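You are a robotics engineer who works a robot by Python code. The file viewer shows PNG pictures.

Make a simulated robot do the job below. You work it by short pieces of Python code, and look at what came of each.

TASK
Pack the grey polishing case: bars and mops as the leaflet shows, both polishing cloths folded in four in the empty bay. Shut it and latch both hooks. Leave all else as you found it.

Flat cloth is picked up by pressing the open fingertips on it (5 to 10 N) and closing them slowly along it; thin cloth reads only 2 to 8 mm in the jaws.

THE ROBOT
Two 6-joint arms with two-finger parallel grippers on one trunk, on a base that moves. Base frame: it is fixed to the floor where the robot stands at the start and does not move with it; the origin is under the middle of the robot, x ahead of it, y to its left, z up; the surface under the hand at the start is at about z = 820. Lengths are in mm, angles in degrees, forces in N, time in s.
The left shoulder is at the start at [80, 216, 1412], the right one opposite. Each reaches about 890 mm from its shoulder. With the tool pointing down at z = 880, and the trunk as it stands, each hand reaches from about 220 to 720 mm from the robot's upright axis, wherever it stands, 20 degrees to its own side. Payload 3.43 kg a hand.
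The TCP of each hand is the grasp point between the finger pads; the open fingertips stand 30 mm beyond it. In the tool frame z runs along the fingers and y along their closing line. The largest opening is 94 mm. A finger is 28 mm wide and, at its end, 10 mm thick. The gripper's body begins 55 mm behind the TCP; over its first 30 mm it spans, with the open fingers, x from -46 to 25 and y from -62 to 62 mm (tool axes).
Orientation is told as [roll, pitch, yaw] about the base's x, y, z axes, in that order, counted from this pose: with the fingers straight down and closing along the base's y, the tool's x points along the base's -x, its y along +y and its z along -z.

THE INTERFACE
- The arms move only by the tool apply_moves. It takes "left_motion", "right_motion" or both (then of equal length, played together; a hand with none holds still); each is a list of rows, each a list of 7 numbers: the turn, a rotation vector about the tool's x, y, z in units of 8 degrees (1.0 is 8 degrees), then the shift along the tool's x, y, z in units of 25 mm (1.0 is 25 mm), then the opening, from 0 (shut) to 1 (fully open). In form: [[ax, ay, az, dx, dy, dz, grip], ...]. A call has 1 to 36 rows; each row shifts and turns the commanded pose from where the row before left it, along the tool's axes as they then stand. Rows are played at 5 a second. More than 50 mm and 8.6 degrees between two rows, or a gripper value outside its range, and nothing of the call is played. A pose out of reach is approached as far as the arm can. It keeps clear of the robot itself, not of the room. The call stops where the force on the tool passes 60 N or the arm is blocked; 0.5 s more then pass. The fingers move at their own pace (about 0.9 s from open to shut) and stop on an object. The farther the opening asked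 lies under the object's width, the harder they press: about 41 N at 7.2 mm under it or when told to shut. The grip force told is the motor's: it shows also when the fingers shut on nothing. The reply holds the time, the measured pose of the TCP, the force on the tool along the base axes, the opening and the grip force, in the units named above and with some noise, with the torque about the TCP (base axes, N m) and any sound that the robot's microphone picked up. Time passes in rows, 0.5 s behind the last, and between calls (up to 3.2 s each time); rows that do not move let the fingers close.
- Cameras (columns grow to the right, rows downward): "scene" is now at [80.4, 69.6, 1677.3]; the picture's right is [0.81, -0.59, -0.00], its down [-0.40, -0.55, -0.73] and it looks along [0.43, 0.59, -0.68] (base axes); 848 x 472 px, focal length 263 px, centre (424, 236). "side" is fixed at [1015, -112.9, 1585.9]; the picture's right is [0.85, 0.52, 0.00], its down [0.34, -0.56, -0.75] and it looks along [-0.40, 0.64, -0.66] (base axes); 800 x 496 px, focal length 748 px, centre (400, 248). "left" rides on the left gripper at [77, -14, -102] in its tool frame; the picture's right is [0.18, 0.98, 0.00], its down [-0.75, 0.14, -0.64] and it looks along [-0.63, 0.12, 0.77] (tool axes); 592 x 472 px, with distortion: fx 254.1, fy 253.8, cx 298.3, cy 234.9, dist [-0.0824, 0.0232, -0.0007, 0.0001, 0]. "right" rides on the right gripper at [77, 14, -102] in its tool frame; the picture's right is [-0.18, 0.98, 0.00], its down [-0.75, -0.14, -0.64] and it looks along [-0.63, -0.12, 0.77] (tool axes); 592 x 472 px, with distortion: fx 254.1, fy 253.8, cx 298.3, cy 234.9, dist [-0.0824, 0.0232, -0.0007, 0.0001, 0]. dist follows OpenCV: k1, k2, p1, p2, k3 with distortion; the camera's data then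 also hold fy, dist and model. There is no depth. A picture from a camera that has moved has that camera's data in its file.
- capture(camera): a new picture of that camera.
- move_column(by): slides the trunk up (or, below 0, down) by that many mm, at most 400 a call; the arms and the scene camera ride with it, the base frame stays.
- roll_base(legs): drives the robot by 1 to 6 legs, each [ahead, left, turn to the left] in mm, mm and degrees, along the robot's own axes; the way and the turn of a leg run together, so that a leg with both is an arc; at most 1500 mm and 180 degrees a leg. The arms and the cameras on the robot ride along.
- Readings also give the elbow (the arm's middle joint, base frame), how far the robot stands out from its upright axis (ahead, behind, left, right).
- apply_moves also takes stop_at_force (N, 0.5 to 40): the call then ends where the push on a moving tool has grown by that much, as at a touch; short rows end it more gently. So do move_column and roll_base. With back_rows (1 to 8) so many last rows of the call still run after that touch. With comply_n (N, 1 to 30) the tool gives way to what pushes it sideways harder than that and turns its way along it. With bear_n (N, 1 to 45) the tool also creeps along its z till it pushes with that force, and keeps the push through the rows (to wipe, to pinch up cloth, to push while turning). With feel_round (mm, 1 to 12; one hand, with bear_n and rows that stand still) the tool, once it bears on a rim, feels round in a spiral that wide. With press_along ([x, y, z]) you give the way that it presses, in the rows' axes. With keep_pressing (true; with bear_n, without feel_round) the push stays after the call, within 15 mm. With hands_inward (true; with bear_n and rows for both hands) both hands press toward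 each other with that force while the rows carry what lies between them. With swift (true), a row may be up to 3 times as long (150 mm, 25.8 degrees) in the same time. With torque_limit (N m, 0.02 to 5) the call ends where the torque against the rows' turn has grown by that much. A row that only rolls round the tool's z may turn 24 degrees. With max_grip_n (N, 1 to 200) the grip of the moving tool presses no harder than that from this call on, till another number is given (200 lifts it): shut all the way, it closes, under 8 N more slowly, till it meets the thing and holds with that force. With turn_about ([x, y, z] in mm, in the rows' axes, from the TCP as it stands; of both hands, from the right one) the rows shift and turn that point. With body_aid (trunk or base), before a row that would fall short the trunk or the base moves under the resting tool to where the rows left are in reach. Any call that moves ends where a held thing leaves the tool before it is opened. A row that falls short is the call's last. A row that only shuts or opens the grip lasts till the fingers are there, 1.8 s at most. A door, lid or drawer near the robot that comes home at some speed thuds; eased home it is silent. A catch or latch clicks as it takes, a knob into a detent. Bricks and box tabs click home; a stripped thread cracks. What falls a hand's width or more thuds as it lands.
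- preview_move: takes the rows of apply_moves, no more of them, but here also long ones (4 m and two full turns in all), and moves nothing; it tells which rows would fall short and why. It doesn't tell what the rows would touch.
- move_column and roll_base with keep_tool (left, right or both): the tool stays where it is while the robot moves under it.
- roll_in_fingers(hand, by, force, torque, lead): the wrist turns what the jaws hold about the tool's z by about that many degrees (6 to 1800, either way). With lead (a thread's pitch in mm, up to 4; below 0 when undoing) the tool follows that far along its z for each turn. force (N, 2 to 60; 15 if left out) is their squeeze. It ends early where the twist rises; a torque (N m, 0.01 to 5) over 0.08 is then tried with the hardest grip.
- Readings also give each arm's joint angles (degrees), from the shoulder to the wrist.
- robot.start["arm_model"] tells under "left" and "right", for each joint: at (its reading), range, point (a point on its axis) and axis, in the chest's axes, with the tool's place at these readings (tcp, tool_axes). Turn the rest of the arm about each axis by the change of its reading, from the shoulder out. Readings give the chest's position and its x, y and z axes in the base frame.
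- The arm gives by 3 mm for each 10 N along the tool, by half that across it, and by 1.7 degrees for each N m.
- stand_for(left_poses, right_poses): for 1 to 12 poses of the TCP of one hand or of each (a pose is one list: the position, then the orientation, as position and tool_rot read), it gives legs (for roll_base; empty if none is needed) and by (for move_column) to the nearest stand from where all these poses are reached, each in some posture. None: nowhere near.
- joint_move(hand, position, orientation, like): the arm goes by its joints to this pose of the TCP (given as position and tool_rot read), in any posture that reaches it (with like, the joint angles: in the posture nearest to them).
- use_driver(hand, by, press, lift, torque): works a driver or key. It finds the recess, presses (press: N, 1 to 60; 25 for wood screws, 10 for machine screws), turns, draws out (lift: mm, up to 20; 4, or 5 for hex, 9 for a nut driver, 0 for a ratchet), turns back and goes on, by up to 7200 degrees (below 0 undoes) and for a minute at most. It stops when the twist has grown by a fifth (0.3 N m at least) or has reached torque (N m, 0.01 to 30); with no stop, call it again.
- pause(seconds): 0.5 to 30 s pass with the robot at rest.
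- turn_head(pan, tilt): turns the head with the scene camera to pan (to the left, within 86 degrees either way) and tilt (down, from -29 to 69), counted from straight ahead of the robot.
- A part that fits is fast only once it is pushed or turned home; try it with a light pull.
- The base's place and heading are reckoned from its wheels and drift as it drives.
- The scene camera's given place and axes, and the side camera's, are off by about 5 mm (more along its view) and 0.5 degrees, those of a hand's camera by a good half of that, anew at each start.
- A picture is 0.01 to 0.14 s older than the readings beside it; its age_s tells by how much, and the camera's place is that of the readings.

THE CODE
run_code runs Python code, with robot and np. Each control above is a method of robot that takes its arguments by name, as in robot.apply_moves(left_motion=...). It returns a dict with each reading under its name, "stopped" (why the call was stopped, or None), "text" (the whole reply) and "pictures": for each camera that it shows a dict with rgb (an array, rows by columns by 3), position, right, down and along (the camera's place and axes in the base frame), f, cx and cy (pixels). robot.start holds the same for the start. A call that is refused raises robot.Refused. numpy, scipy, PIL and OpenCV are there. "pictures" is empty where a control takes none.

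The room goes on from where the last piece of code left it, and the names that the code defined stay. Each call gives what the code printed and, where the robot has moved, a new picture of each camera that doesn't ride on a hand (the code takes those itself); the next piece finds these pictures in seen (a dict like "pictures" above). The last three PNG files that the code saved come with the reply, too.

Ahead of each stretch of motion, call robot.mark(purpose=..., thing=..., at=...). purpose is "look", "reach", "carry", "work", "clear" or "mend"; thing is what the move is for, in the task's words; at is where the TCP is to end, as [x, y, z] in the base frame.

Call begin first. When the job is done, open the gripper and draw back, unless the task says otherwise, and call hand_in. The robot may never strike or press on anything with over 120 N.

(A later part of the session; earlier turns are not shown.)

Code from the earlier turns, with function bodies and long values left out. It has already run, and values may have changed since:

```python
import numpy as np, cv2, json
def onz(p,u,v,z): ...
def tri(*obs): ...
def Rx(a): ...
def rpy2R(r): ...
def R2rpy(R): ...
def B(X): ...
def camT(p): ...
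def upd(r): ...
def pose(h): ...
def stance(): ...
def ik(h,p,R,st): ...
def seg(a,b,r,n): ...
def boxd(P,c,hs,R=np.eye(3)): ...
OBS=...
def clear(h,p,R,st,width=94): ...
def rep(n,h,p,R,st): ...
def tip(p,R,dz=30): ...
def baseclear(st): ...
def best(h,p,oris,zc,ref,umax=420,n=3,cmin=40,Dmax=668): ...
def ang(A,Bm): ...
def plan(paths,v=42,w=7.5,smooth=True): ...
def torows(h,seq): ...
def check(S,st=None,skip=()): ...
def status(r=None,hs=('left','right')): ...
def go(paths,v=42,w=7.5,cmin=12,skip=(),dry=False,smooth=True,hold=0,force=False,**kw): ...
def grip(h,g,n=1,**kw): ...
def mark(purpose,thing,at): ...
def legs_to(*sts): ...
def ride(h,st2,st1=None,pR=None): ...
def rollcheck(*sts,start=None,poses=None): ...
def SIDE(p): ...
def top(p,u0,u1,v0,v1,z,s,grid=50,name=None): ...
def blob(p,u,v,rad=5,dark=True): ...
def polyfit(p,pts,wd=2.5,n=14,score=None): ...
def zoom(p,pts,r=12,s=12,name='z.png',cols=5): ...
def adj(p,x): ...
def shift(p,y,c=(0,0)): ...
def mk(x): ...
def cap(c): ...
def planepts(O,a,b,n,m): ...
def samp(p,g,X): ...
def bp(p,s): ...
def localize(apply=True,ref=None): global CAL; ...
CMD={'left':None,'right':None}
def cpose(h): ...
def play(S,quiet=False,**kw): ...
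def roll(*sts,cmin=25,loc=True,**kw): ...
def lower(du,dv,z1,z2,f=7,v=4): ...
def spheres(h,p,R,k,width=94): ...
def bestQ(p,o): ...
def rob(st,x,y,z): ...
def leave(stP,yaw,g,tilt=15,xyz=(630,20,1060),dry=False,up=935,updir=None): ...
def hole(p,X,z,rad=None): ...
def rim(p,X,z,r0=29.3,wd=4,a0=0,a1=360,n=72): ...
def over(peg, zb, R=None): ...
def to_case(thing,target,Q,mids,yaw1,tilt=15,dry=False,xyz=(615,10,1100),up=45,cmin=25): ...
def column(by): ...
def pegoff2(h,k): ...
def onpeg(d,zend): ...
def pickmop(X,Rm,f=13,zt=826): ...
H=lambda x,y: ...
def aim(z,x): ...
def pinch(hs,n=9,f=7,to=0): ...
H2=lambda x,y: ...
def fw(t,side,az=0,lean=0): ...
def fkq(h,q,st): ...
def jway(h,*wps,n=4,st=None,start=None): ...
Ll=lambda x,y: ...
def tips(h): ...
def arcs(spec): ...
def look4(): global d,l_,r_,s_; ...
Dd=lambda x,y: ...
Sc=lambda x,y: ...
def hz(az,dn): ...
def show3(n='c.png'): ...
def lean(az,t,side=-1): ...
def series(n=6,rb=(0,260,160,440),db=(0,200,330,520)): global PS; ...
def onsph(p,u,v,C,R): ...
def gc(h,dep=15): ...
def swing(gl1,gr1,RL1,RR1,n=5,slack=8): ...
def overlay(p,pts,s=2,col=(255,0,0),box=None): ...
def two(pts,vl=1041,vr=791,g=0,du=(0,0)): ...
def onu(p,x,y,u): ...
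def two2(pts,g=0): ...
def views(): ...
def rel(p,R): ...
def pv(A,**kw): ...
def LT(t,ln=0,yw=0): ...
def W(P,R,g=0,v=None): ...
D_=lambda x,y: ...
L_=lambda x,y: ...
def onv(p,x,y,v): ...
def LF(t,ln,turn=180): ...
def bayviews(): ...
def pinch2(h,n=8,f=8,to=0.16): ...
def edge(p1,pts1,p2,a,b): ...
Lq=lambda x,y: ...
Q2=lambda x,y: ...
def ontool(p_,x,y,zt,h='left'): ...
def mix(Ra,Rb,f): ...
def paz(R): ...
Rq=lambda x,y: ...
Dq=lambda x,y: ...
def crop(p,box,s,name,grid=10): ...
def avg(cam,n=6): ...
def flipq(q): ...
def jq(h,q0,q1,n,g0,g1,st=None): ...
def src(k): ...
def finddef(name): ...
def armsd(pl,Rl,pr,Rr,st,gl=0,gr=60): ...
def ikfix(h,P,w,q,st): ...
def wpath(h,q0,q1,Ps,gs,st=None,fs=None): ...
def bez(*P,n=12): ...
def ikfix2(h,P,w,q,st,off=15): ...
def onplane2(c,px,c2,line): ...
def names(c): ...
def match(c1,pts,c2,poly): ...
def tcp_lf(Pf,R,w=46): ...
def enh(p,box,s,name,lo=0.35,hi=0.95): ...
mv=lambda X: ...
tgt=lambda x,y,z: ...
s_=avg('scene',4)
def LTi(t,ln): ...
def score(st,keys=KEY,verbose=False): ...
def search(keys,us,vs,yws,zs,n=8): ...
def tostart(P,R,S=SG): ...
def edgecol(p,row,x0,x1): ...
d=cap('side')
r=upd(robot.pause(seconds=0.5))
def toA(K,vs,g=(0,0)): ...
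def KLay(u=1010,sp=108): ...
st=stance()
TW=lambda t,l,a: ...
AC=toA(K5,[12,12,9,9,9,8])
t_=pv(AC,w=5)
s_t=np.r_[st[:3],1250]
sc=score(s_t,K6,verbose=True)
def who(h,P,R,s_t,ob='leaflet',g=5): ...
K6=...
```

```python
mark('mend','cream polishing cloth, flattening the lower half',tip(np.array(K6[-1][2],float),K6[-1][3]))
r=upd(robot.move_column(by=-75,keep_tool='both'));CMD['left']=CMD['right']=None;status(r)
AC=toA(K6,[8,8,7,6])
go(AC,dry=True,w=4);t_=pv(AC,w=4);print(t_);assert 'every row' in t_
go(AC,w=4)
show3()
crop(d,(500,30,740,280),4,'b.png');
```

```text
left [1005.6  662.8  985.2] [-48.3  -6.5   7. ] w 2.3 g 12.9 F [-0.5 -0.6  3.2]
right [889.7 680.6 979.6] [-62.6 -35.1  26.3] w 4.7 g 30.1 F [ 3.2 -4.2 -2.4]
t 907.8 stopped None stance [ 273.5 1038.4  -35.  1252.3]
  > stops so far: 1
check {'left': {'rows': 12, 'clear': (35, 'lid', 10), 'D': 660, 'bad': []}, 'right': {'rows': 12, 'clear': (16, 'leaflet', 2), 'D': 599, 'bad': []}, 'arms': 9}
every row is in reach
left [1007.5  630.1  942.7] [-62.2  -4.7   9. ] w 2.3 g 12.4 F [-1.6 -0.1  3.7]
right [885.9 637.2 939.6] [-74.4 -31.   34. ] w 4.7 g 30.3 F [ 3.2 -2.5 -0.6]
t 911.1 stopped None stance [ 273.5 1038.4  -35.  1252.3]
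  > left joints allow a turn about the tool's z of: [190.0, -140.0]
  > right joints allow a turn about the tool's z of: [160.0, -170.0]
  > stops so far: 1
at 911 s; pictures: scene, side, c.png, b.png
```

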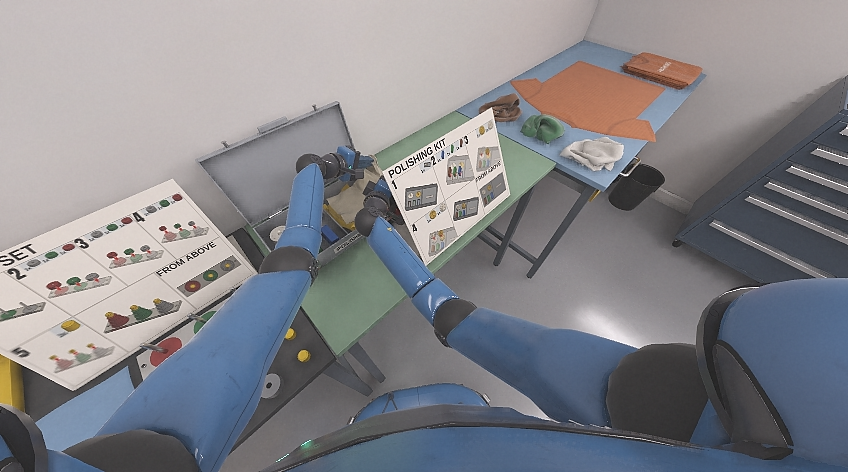

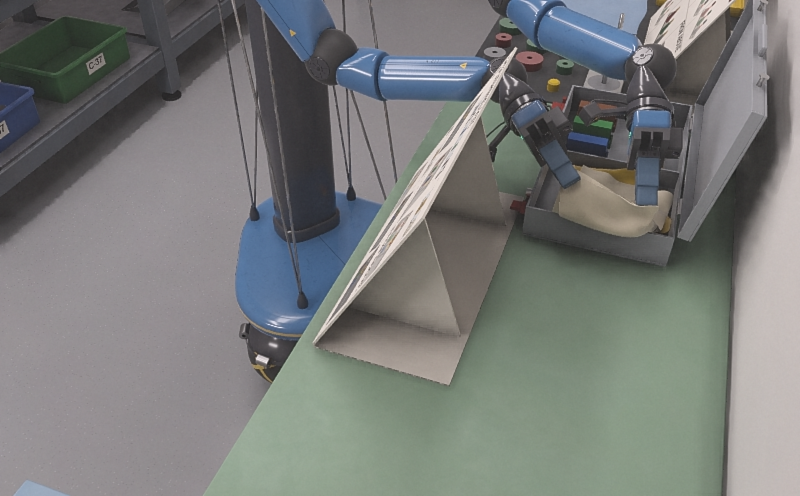

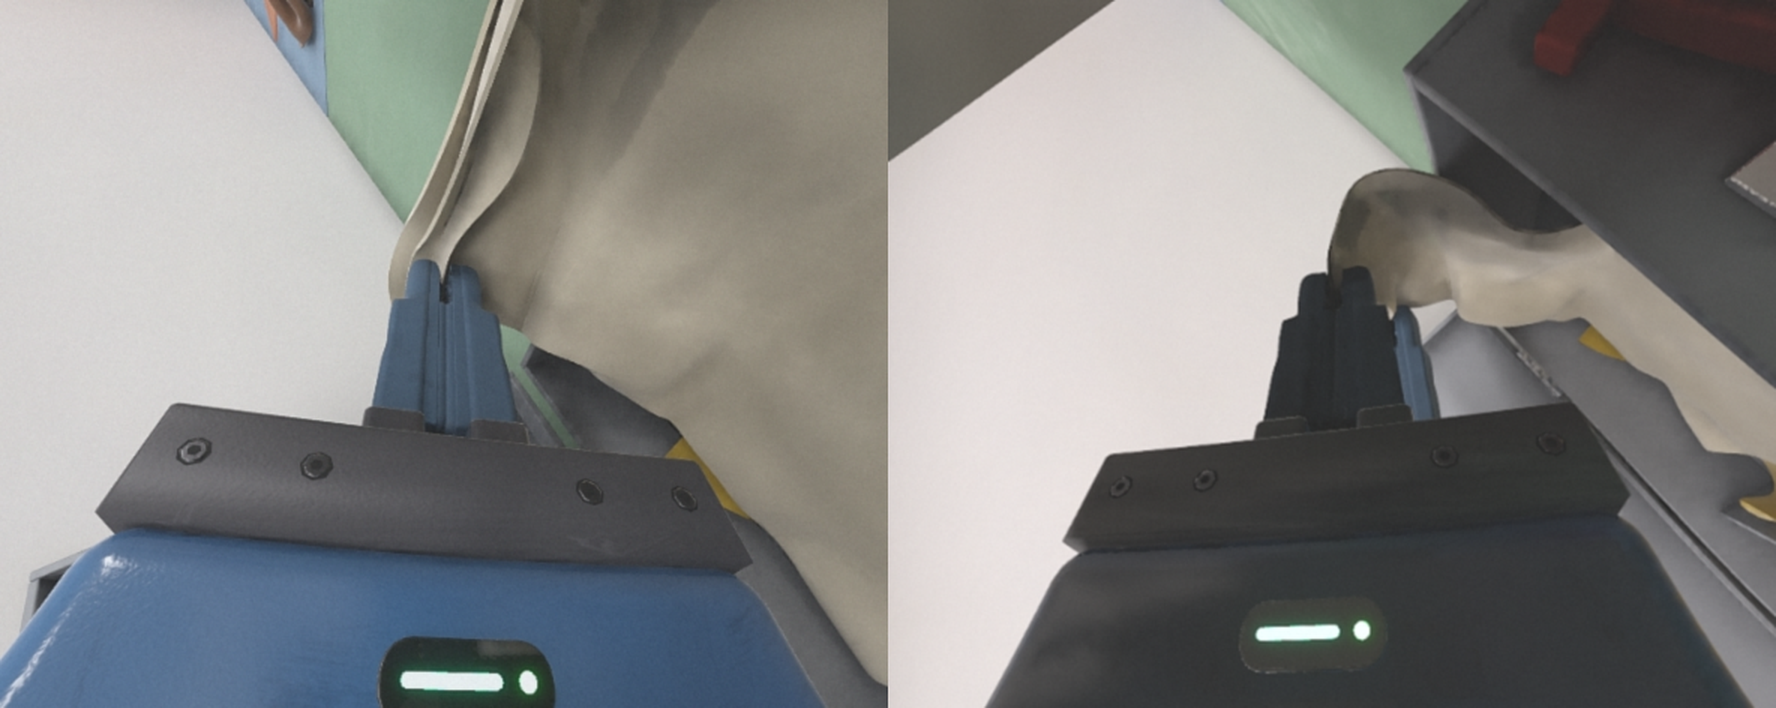

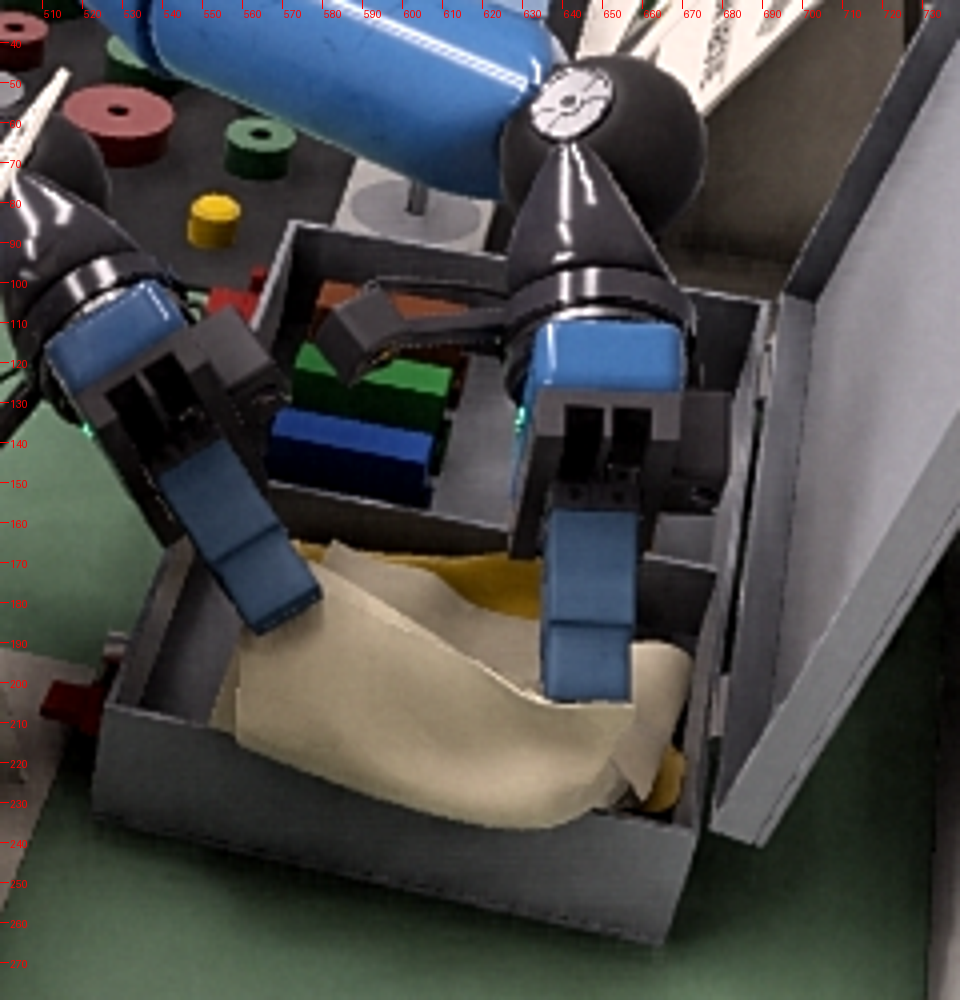

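```python
st=stance()
K7=[((1014,630,925),LT(9,61),(906,640,929),TW(41,70,18)),
    ((1015,662,915),LT(9,58),(907,672,919),TW(41,63,14)),
    ((1017,695,900),LT(9,52),(908,706,904),TW(41,54,10)),
    ((1019,722,884),LT(8,45),(910,734,888),TW(40,46,6))]
print(score(st,K7,verbose=True))
AC=toA(K7,[8,9,9,8])
go(AC,dry=True,w=4);t_=pv(AC,w=4);print(t_);assert 'every row' in t_
mark('work','cream polishing cloth, second fold in the bay',AC['right'][-1][0])
go(AC,w=4,cmin=8)
show3()
crop(d,(520,100,700,270),6,'b.png');
```

```text
18 [  2.  48.   0.  48.  50. -57.  26.] 651 {'lid': 32, 'cright': 34} [-34.  31.   0.  71. -61. -53.   4.] 598 {'leaflet': 31, 'leafsup': 43, 'cfront': 18, 'cdiv': 59, 'cright': 38}
16 [  4.  45.   0.  54.  46. -62.  28.] 639 {'lid': 30, 'cdiv': 52, 'cright': 52} [-37.  31.   0.  72. -55. -57.   1.] 595 {'leaflet': 43, 'cfront': 18, 'cdiv': 44, 'cright': 60}
16 [  6.  43.   0.  58.  41. -68.  30.] 630 {'lid': 27, 'cdiv': 33} [-39.  32.   0.  73. -48. -61.  -1.] 593 {'cfront': 16, 'cdiv': 24}
17 [  7.  44.   0.  59.  35. -73.  30.] 629 {'lid': 22, 'table': 48, 'cdiv': 27} [-40.  33.   0.  71. -42. -64.  -2.] 596 {'table': 49, 'cfront': 12, 'cdiv': 12}
18.793114934353525
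check {'left': {'rows': 17, 'clear': (22, 'lid', 16), 'D': 659, 'bad': []}, 'right': {'rows': 17, 'clear': (12, 'cdiv', 16), 'D': 599, 'bad': []}, 'arms': 15}
every row is in reach
left [1013.9  742.4  904.3] [-45.3  -5.6   5.8] w 2.3 g 12.0 F [-1.7 -1.1  3.2]
right [890.6 750.7 903.3] [-51.9 -31.3  27. ] w 4.7 g 30.1 F [ 1.5 -4.8  0.1]
t 915.0 stopped None stance [ 273.4 1038.4  -35.  1252.3]
  > left joints allow a turn about the tool's z of: [200.0, -140.0]
  > right joints allow a turn about the tool's z of: [170.0, -170.0]
  > stops so far: 1
at 915 s; pictures: scene, side, c.png, b.png
```

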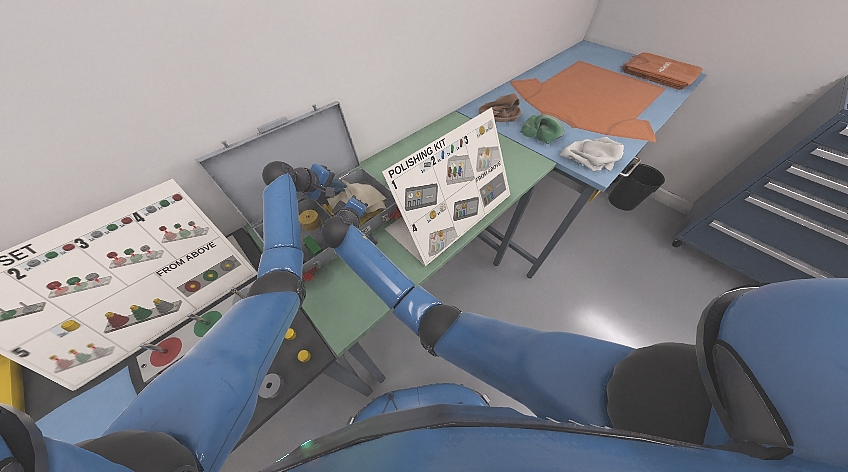

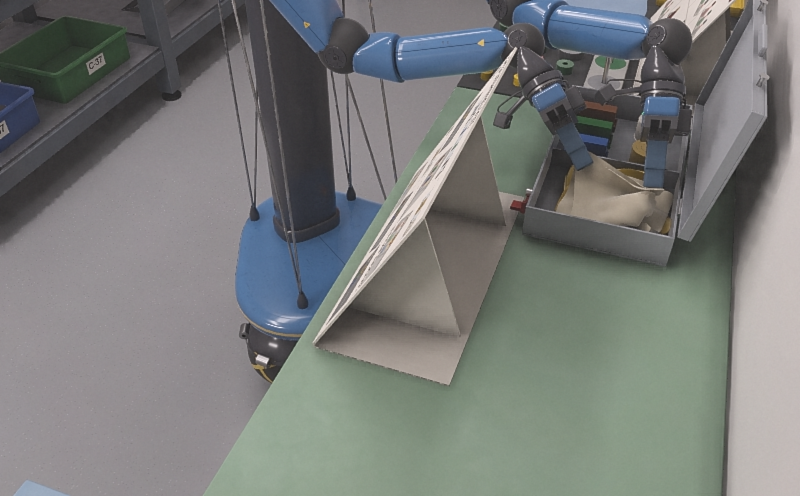

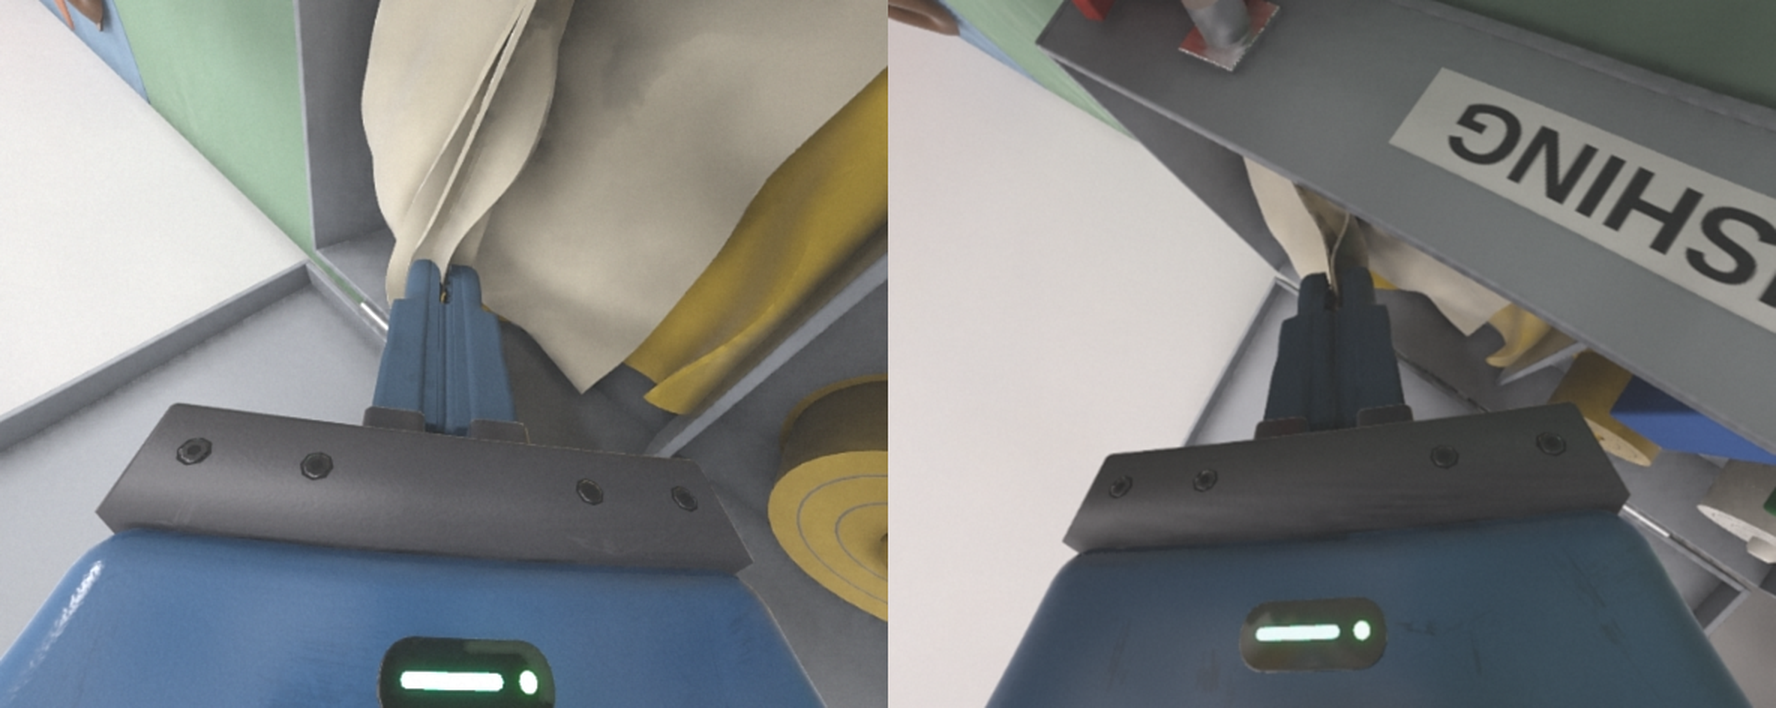

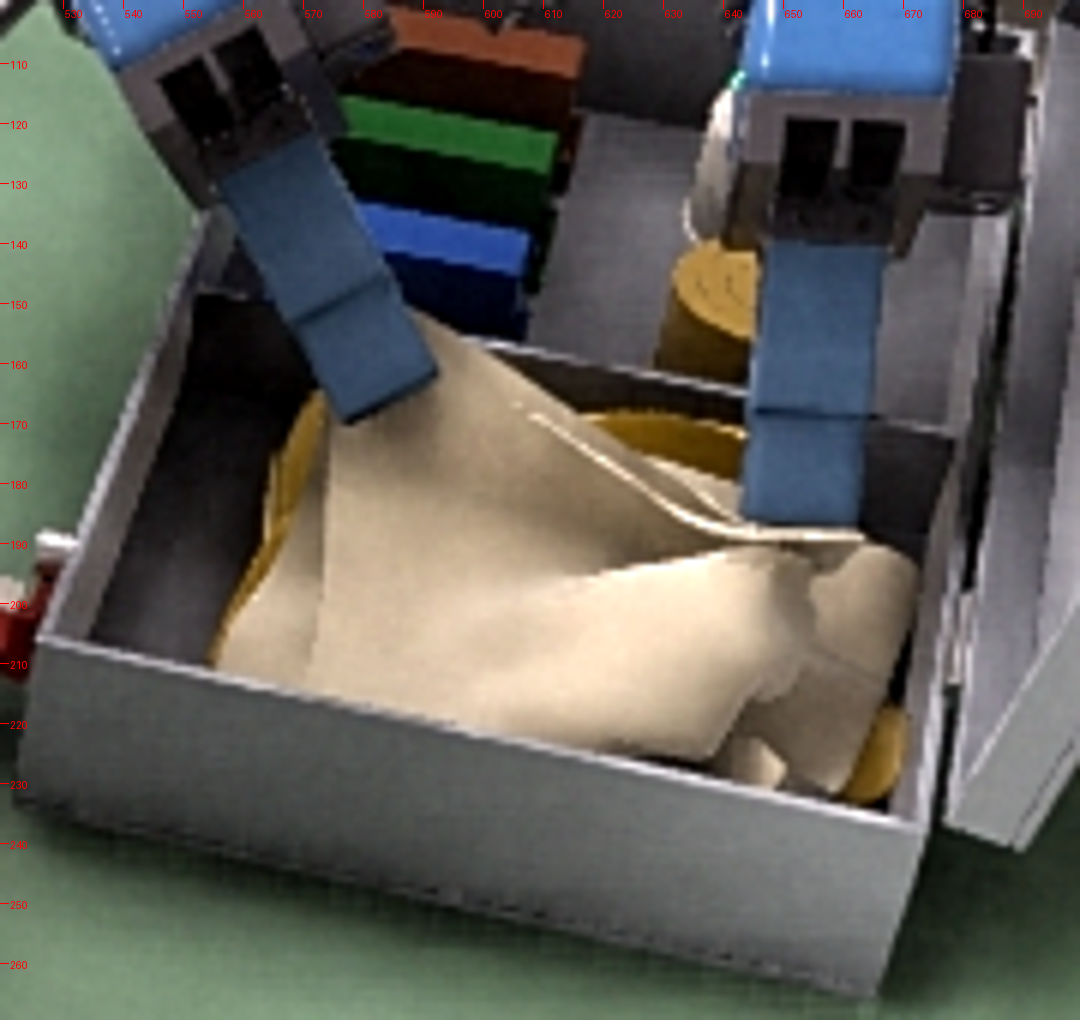

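```python
K8=[((1022,742,874),LT(8,40),(912,750,879),TW(40,38,3)),
    ((1025,760,866),LT(8,36),(915,766,871),TW(39,31,0))]
print(score(st,K8,verbose=True))
for k in K8: print(who('right',k[2],k[3],st,'cdiv'),who('right',k[2],k[3],st,'cfront'),who('left',k[0],k[1],st,'cdiv'),who('left',k[0],k[1],st,'lid'))
AC=toA(K8,[7,6])
go(AC,dry=True,w=4);t_=pv(AC,w=4);print(t_);assert 'every row' in t_
go(AC,w=4,cmin=5)
show3()
crop(d,(520,100,700,270),6,'b.png');
```

```text
17 [  7.  44.   0.  59.  31. -76.  31.] 628 {'lid': 19, 'table': 40, 'cdiv': 30} [-40.  34.   0.  72. -35. -65.  -4.] 595 {'table': 42, 'cfront': 14, 'cdiv': 15}
16 [  8.  44.   0.  59.  28. -79.  30.] 628 {'lid': 16, 'table': 33, 'cdiv': 18} [-40.  35.   0.  71. -29. -67.  -5.] 598 {'table': 35, 'cfront': 16, 'cdiv': 17}
20.538763274349364
[(15, [9.0, 48.0, -71.0]), (28, [9.0, 24.0, -71.0]), (36, [9.0, 48.0, -95.0])] [(14, [9.0, 48.0, -71.0]), (28, [6.0, 10.0, -25.0]), (28, [9.0, 24.0, -71.0])] [(30, [9.0, 48.0, -71.0]), (35, [-30.0, 48.0, -71.0]), (39, [6.0, 10.0, -25.0])] [(19, [-30.0, 48.0, -71.0]), (22, [-30.0, 24.0, -71.0]), (25, [-30.0, 0.0, -71.0])]
[(22, [9.0, 48.0, -71.0]), (25, [-6.0, 9.0, -5.0]), (25, [6.0, 9.0, -25.0])] [(16, [9.0, 48.0, -71.0]), (28, [6.0, 9.0, -25.0]), (28, [9.0, 24.0, -71.0])] [(25, [-6.0, 9.0, -5.0]), (25, [6.0, 9.0, -25.0]), (25, [6.0, 10.0, -5.0])] [(16, [-30.0, 48.0, -71.0]), (19, [-30.0, 24.0, -71.0]), (21, [-30.0, 0.0, -71.0])]
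check {'left': {'rows': 8, 'clear': (16, 'lid', 7), 'D': 629, 'bad': []}, 'right': {'rows': 8, 'clear': (12, 'cfront', 0), 'D': 598, 'bad': []}, 'arms': 16}
every row is in reach
left [1019.5  777.2  889.4] [-36.3  -6.4   5. ] w 2.3 g 12.6 F [-1.5 -0.1  2. ]
right [895.6 778.6 889.8] [-38.1 -32.4  22.8] w 4.7 g 30.4 F [ 1.9 -4.9 -0.6]
t 917.2 stopped None stance [ 273.6 1038.5  -35.  1252.3]
  > left joints allow a turn about the tool's z of: [200.0, -140.0]
  > right joints allow a turn about the tool's z of: [170.0, -160.0]
  > stops so far: 1
at 917 s; pictures: scene, side, c.png, b.png
```

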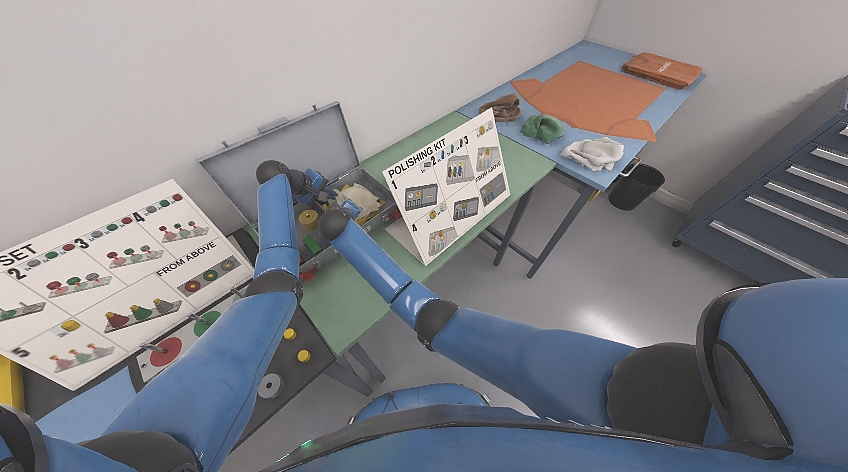

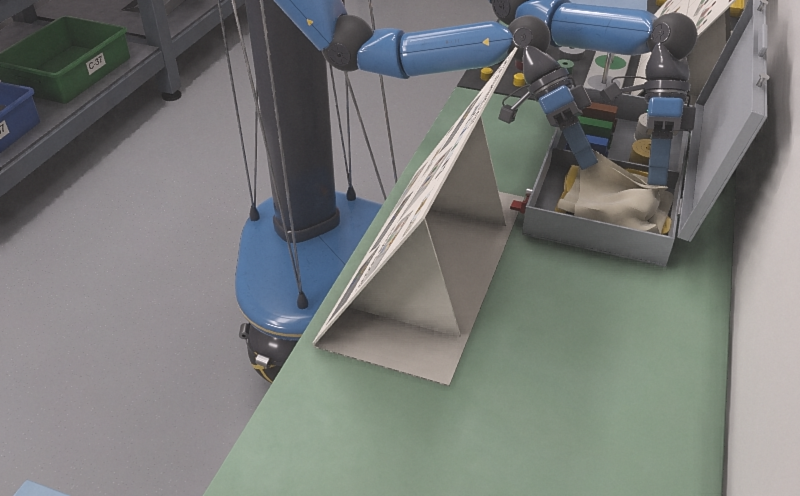

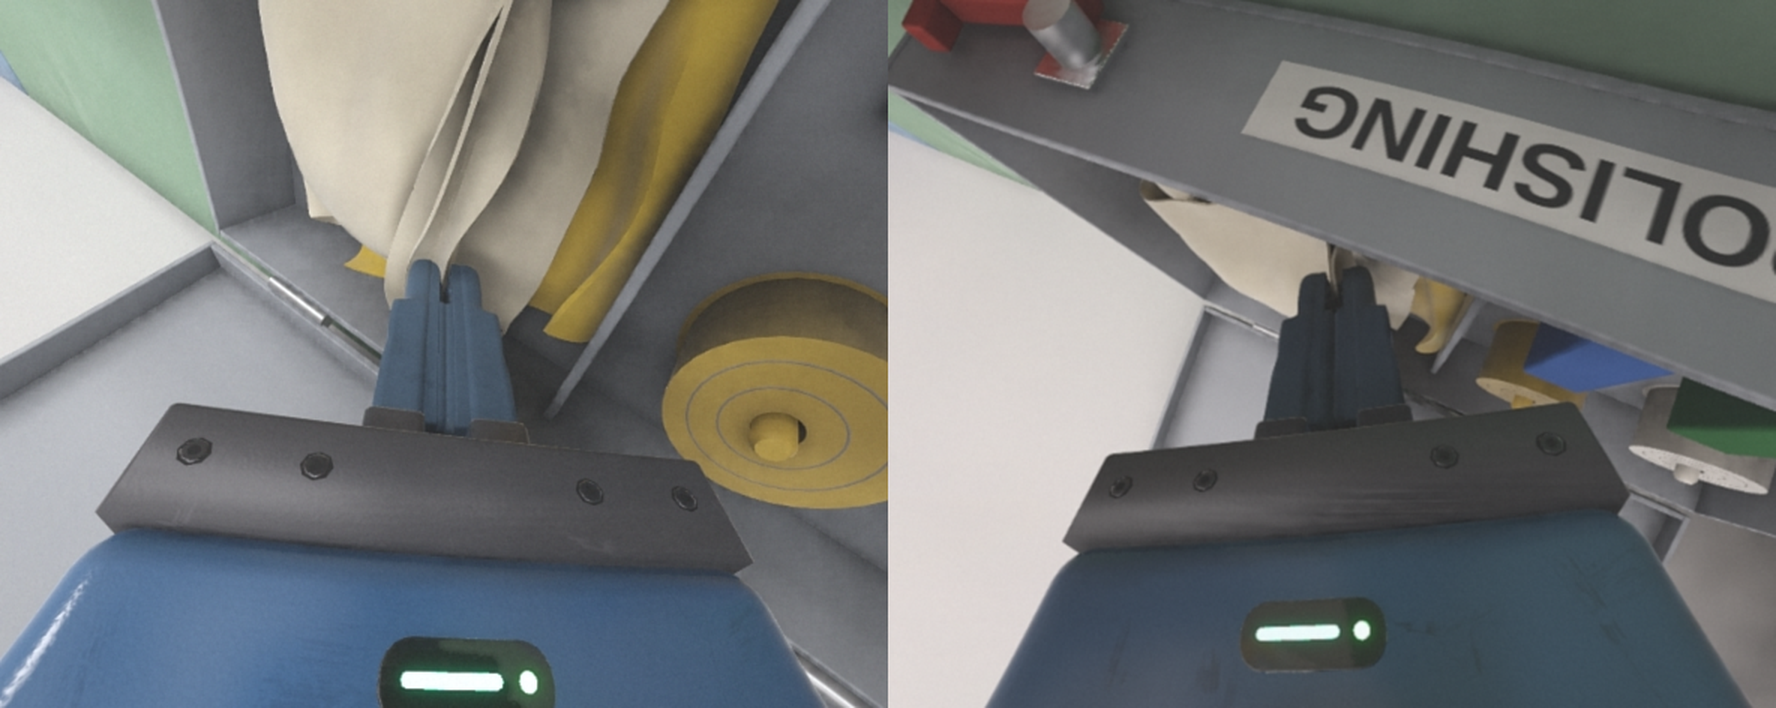

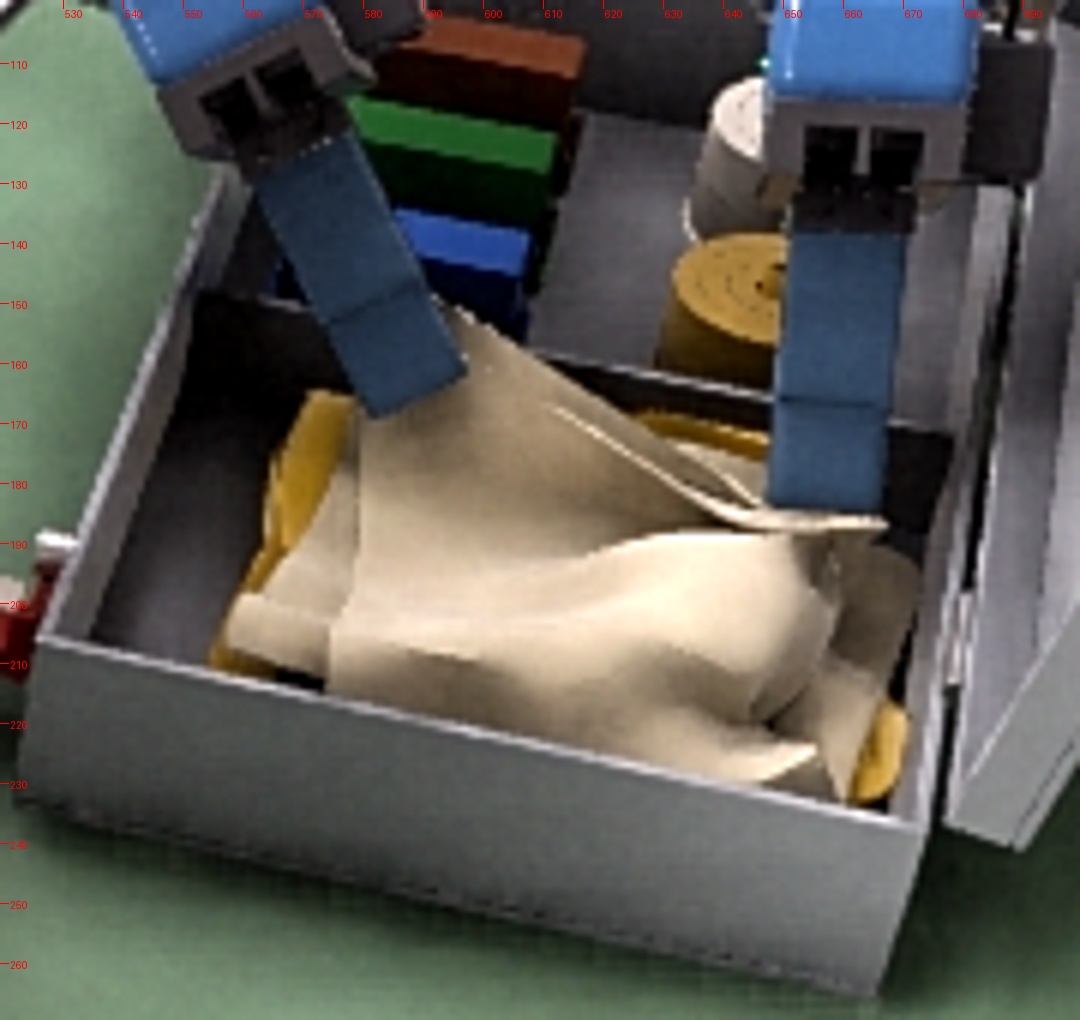

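```python
K9=[((1027,777,866),LT(8,31),(916,771,870),TW(39,29,0))]
print(score(st,K9,verbose=True))
AC=toA(K9,[5])
go(AC,w=3,cmin=5)
show3()
crop(d,(520,100,700,270),6,'b.png');crop(s_,(310,160,410,245),12,'a.png');
```

```text
20 [  8.  45.   0.  60.  23. -83.  31.] 626 {'lid': 15, 'table': 34, 'cdiv': 5} [-40.  35.   0.  71. -27. -67.  -4.] 598 {'table': 35, 'cfront': 17, 'cdiv': 13}
20.369838715899917
left [1021.9  791.9  890.9] [-31.3  -6.8   4.3] w 2.3 g 12.0 F [-0.9 -0.7  2.1]
right [896.8 782.3 889.4] [-36.  -33.2  21.6] w 4.7 g 29.7 F [ 1.5 -4.7 -0.5]
t 918.8 stopped None stance [ 273.6 1038.5  -35.  1252.3]
  > left joints allow a turn about the tool's z of: [200.0, -140.0]
  > right joints allow a turn about the tool's z of: [170.0, -160.0]
  > stops so far: 1
at 919 s; pictures: scene, side, c.png, b.png, a.png
```

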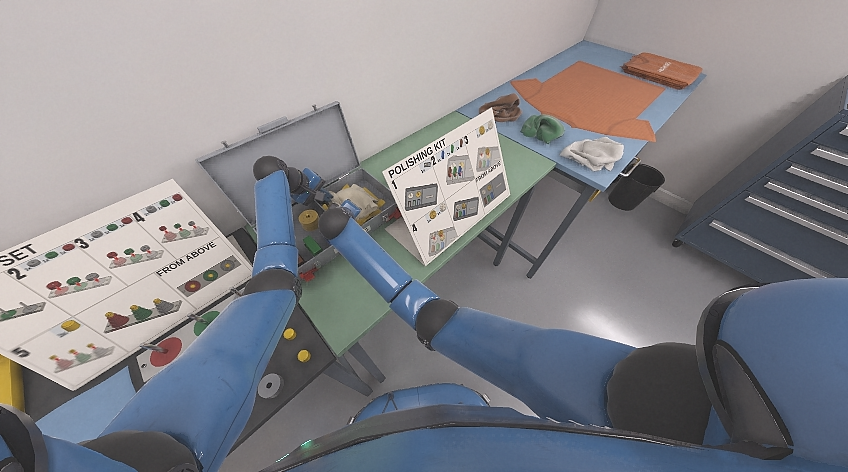

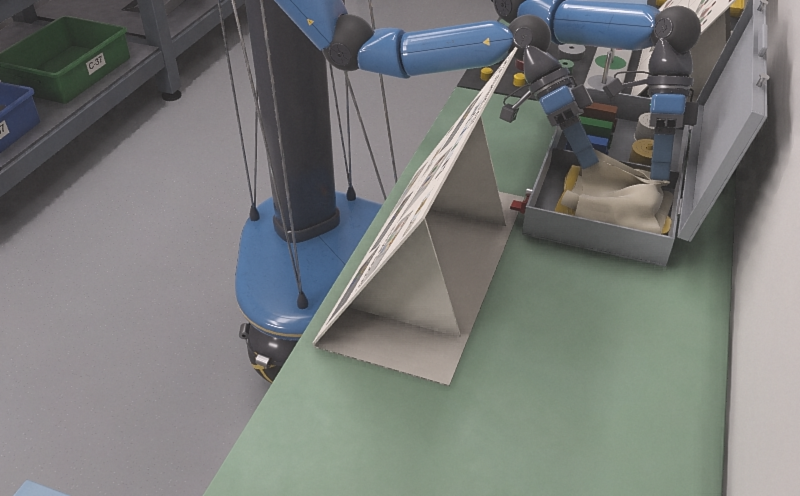

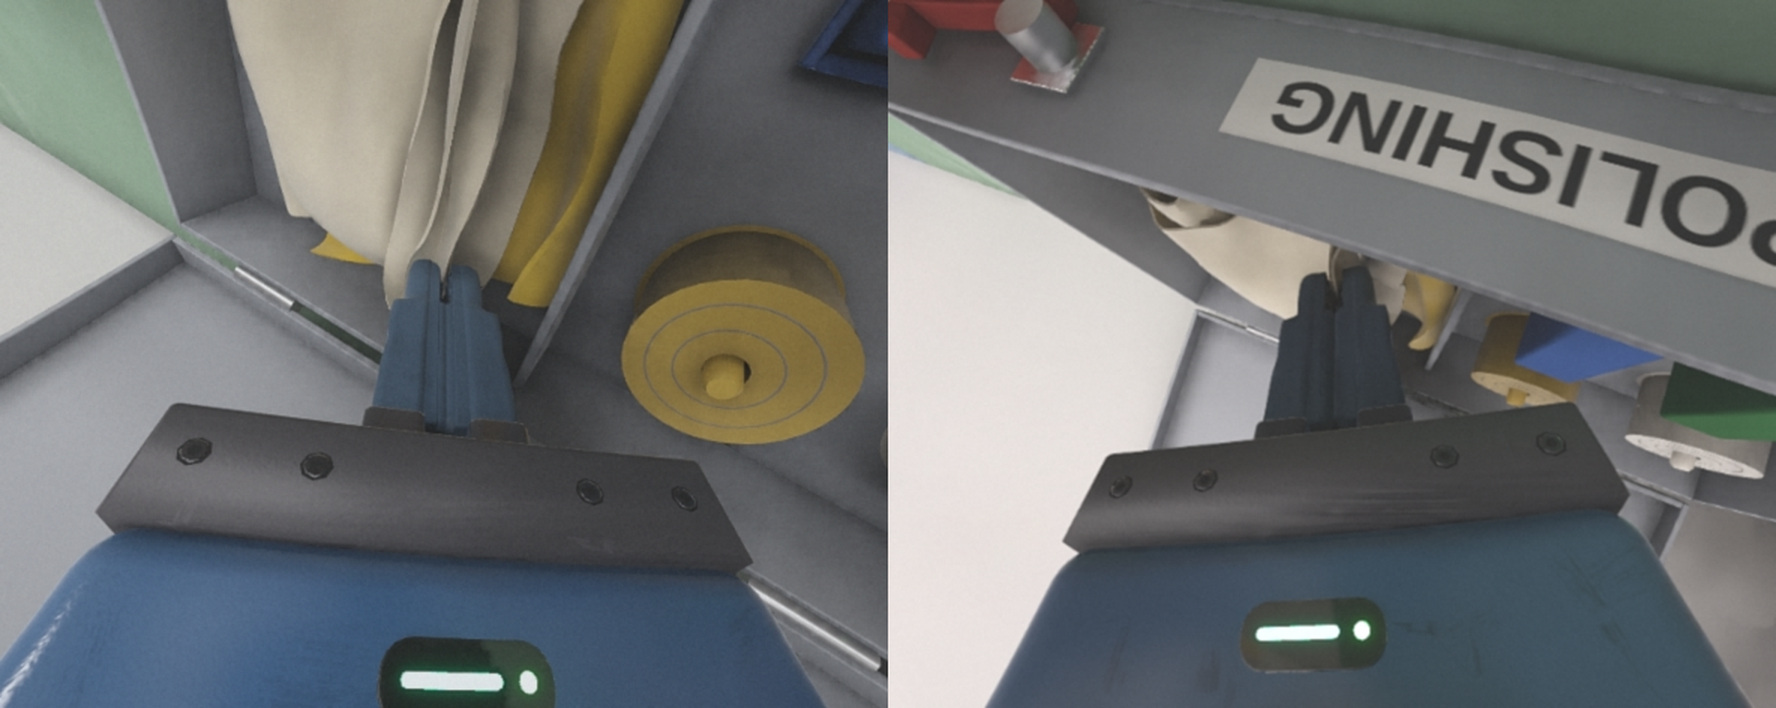

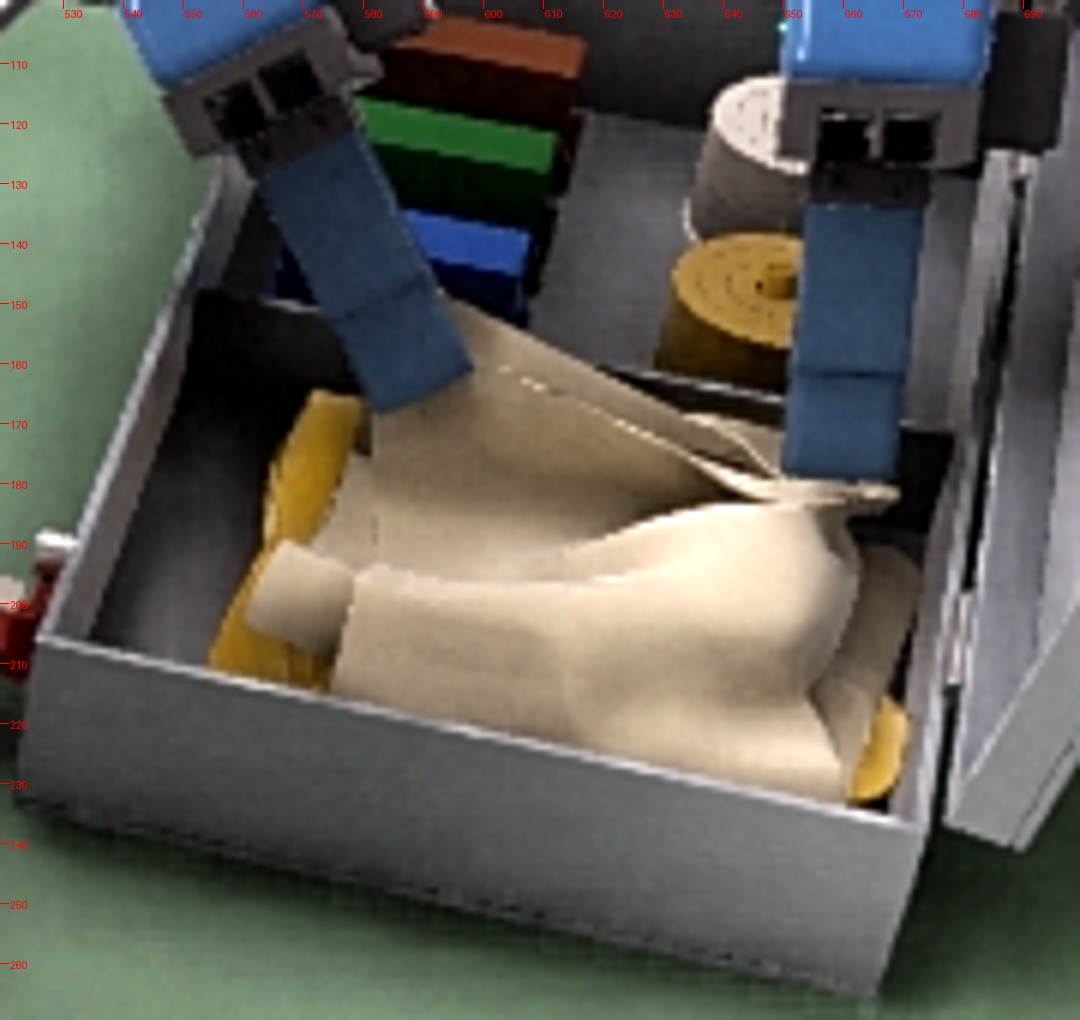

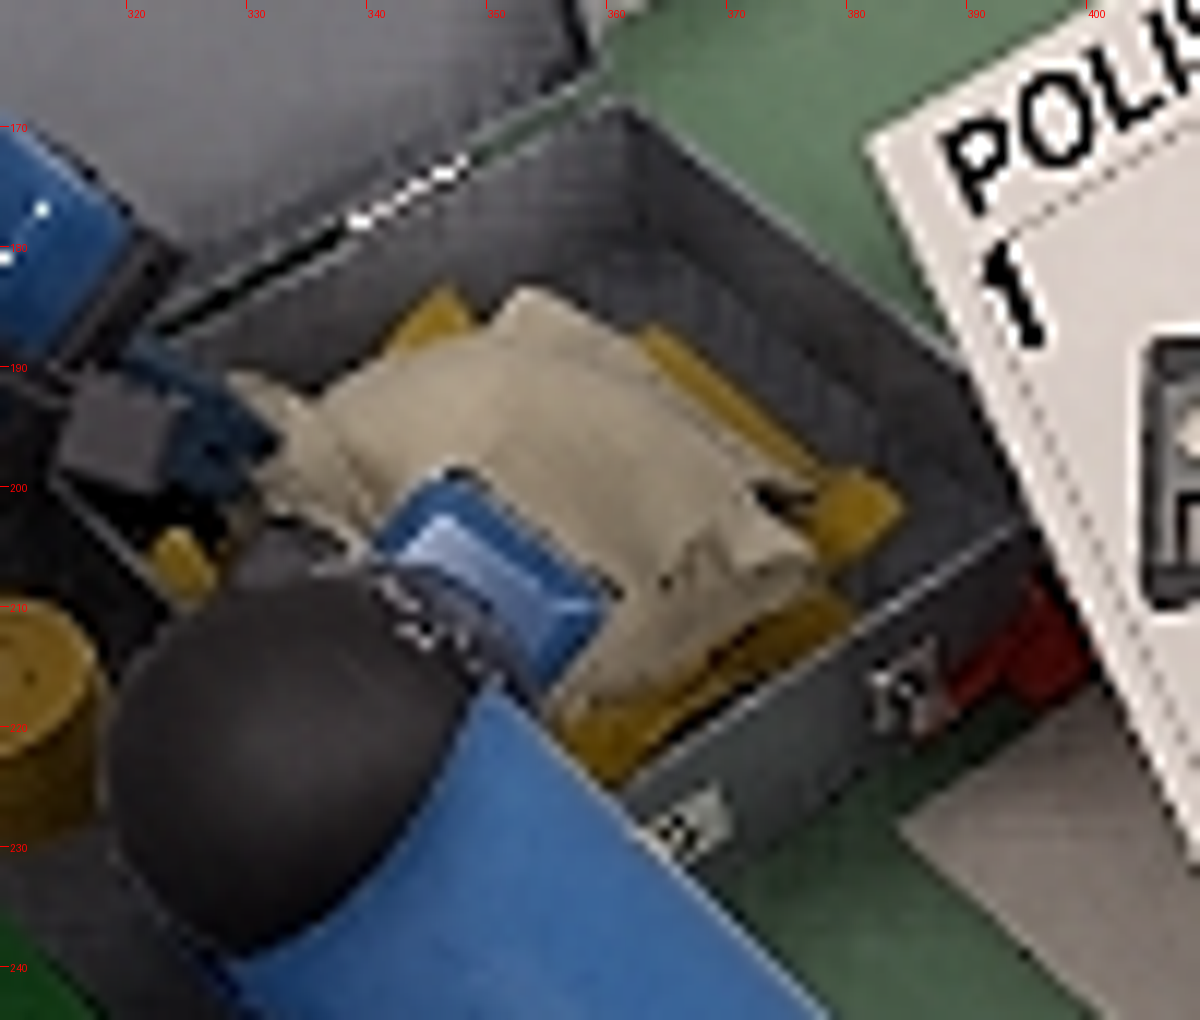

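```python
s_=avg('scene',3);d=avg('side',3);l_=cap('left')
print('far nose',tri((s_,353,183.5),(l_,193,142)),tri((d,659,231),(l_,193,142)))
print('near nose inner',tri((s_,377,206),(d,562,201)),'outer',tri((s_,373,200),(d,576,213)))
print('hump',tri((s_,342,190),(d,661,196)))
print('nose left cam',[onz(l_,*p_,850).round() for p_ in [(193,142),(185,120),(168,60),(152,2)]])
top(s_,830,1080,600,840,850,4,name='a.png');crop(l_,(120,0,420,240),4,'c.png');crop(d,(545,150,690,245),9,'b.png');
```

```text
far nose (array([1032. ,  684.9,  861.9]), [1.8946119002665534, 1.8946119002665276]) (array([1046.8,  665.8,  848.4]), [0.00474584427166483, 0.004745844271505451])
near nose inner (array([893.8, 684. , 852.2]), [1.2775780998787183, 1.2775780998785955]) outer (array([923.7, 673.8, 846.6]), [6.296025485212949, 6.296025485213089])
hump (array([1035.4,  732.2,  861.7]), [5.233082426059038, 5.233082426059149])
nose left cam [array([1045.,  668.,  850.]), array([1029.,  661.,  850.]), array([990., 651., 850.]), array([961., 644., 850.])]
at 919 s; pictures: a.png, c.png, b.png
```

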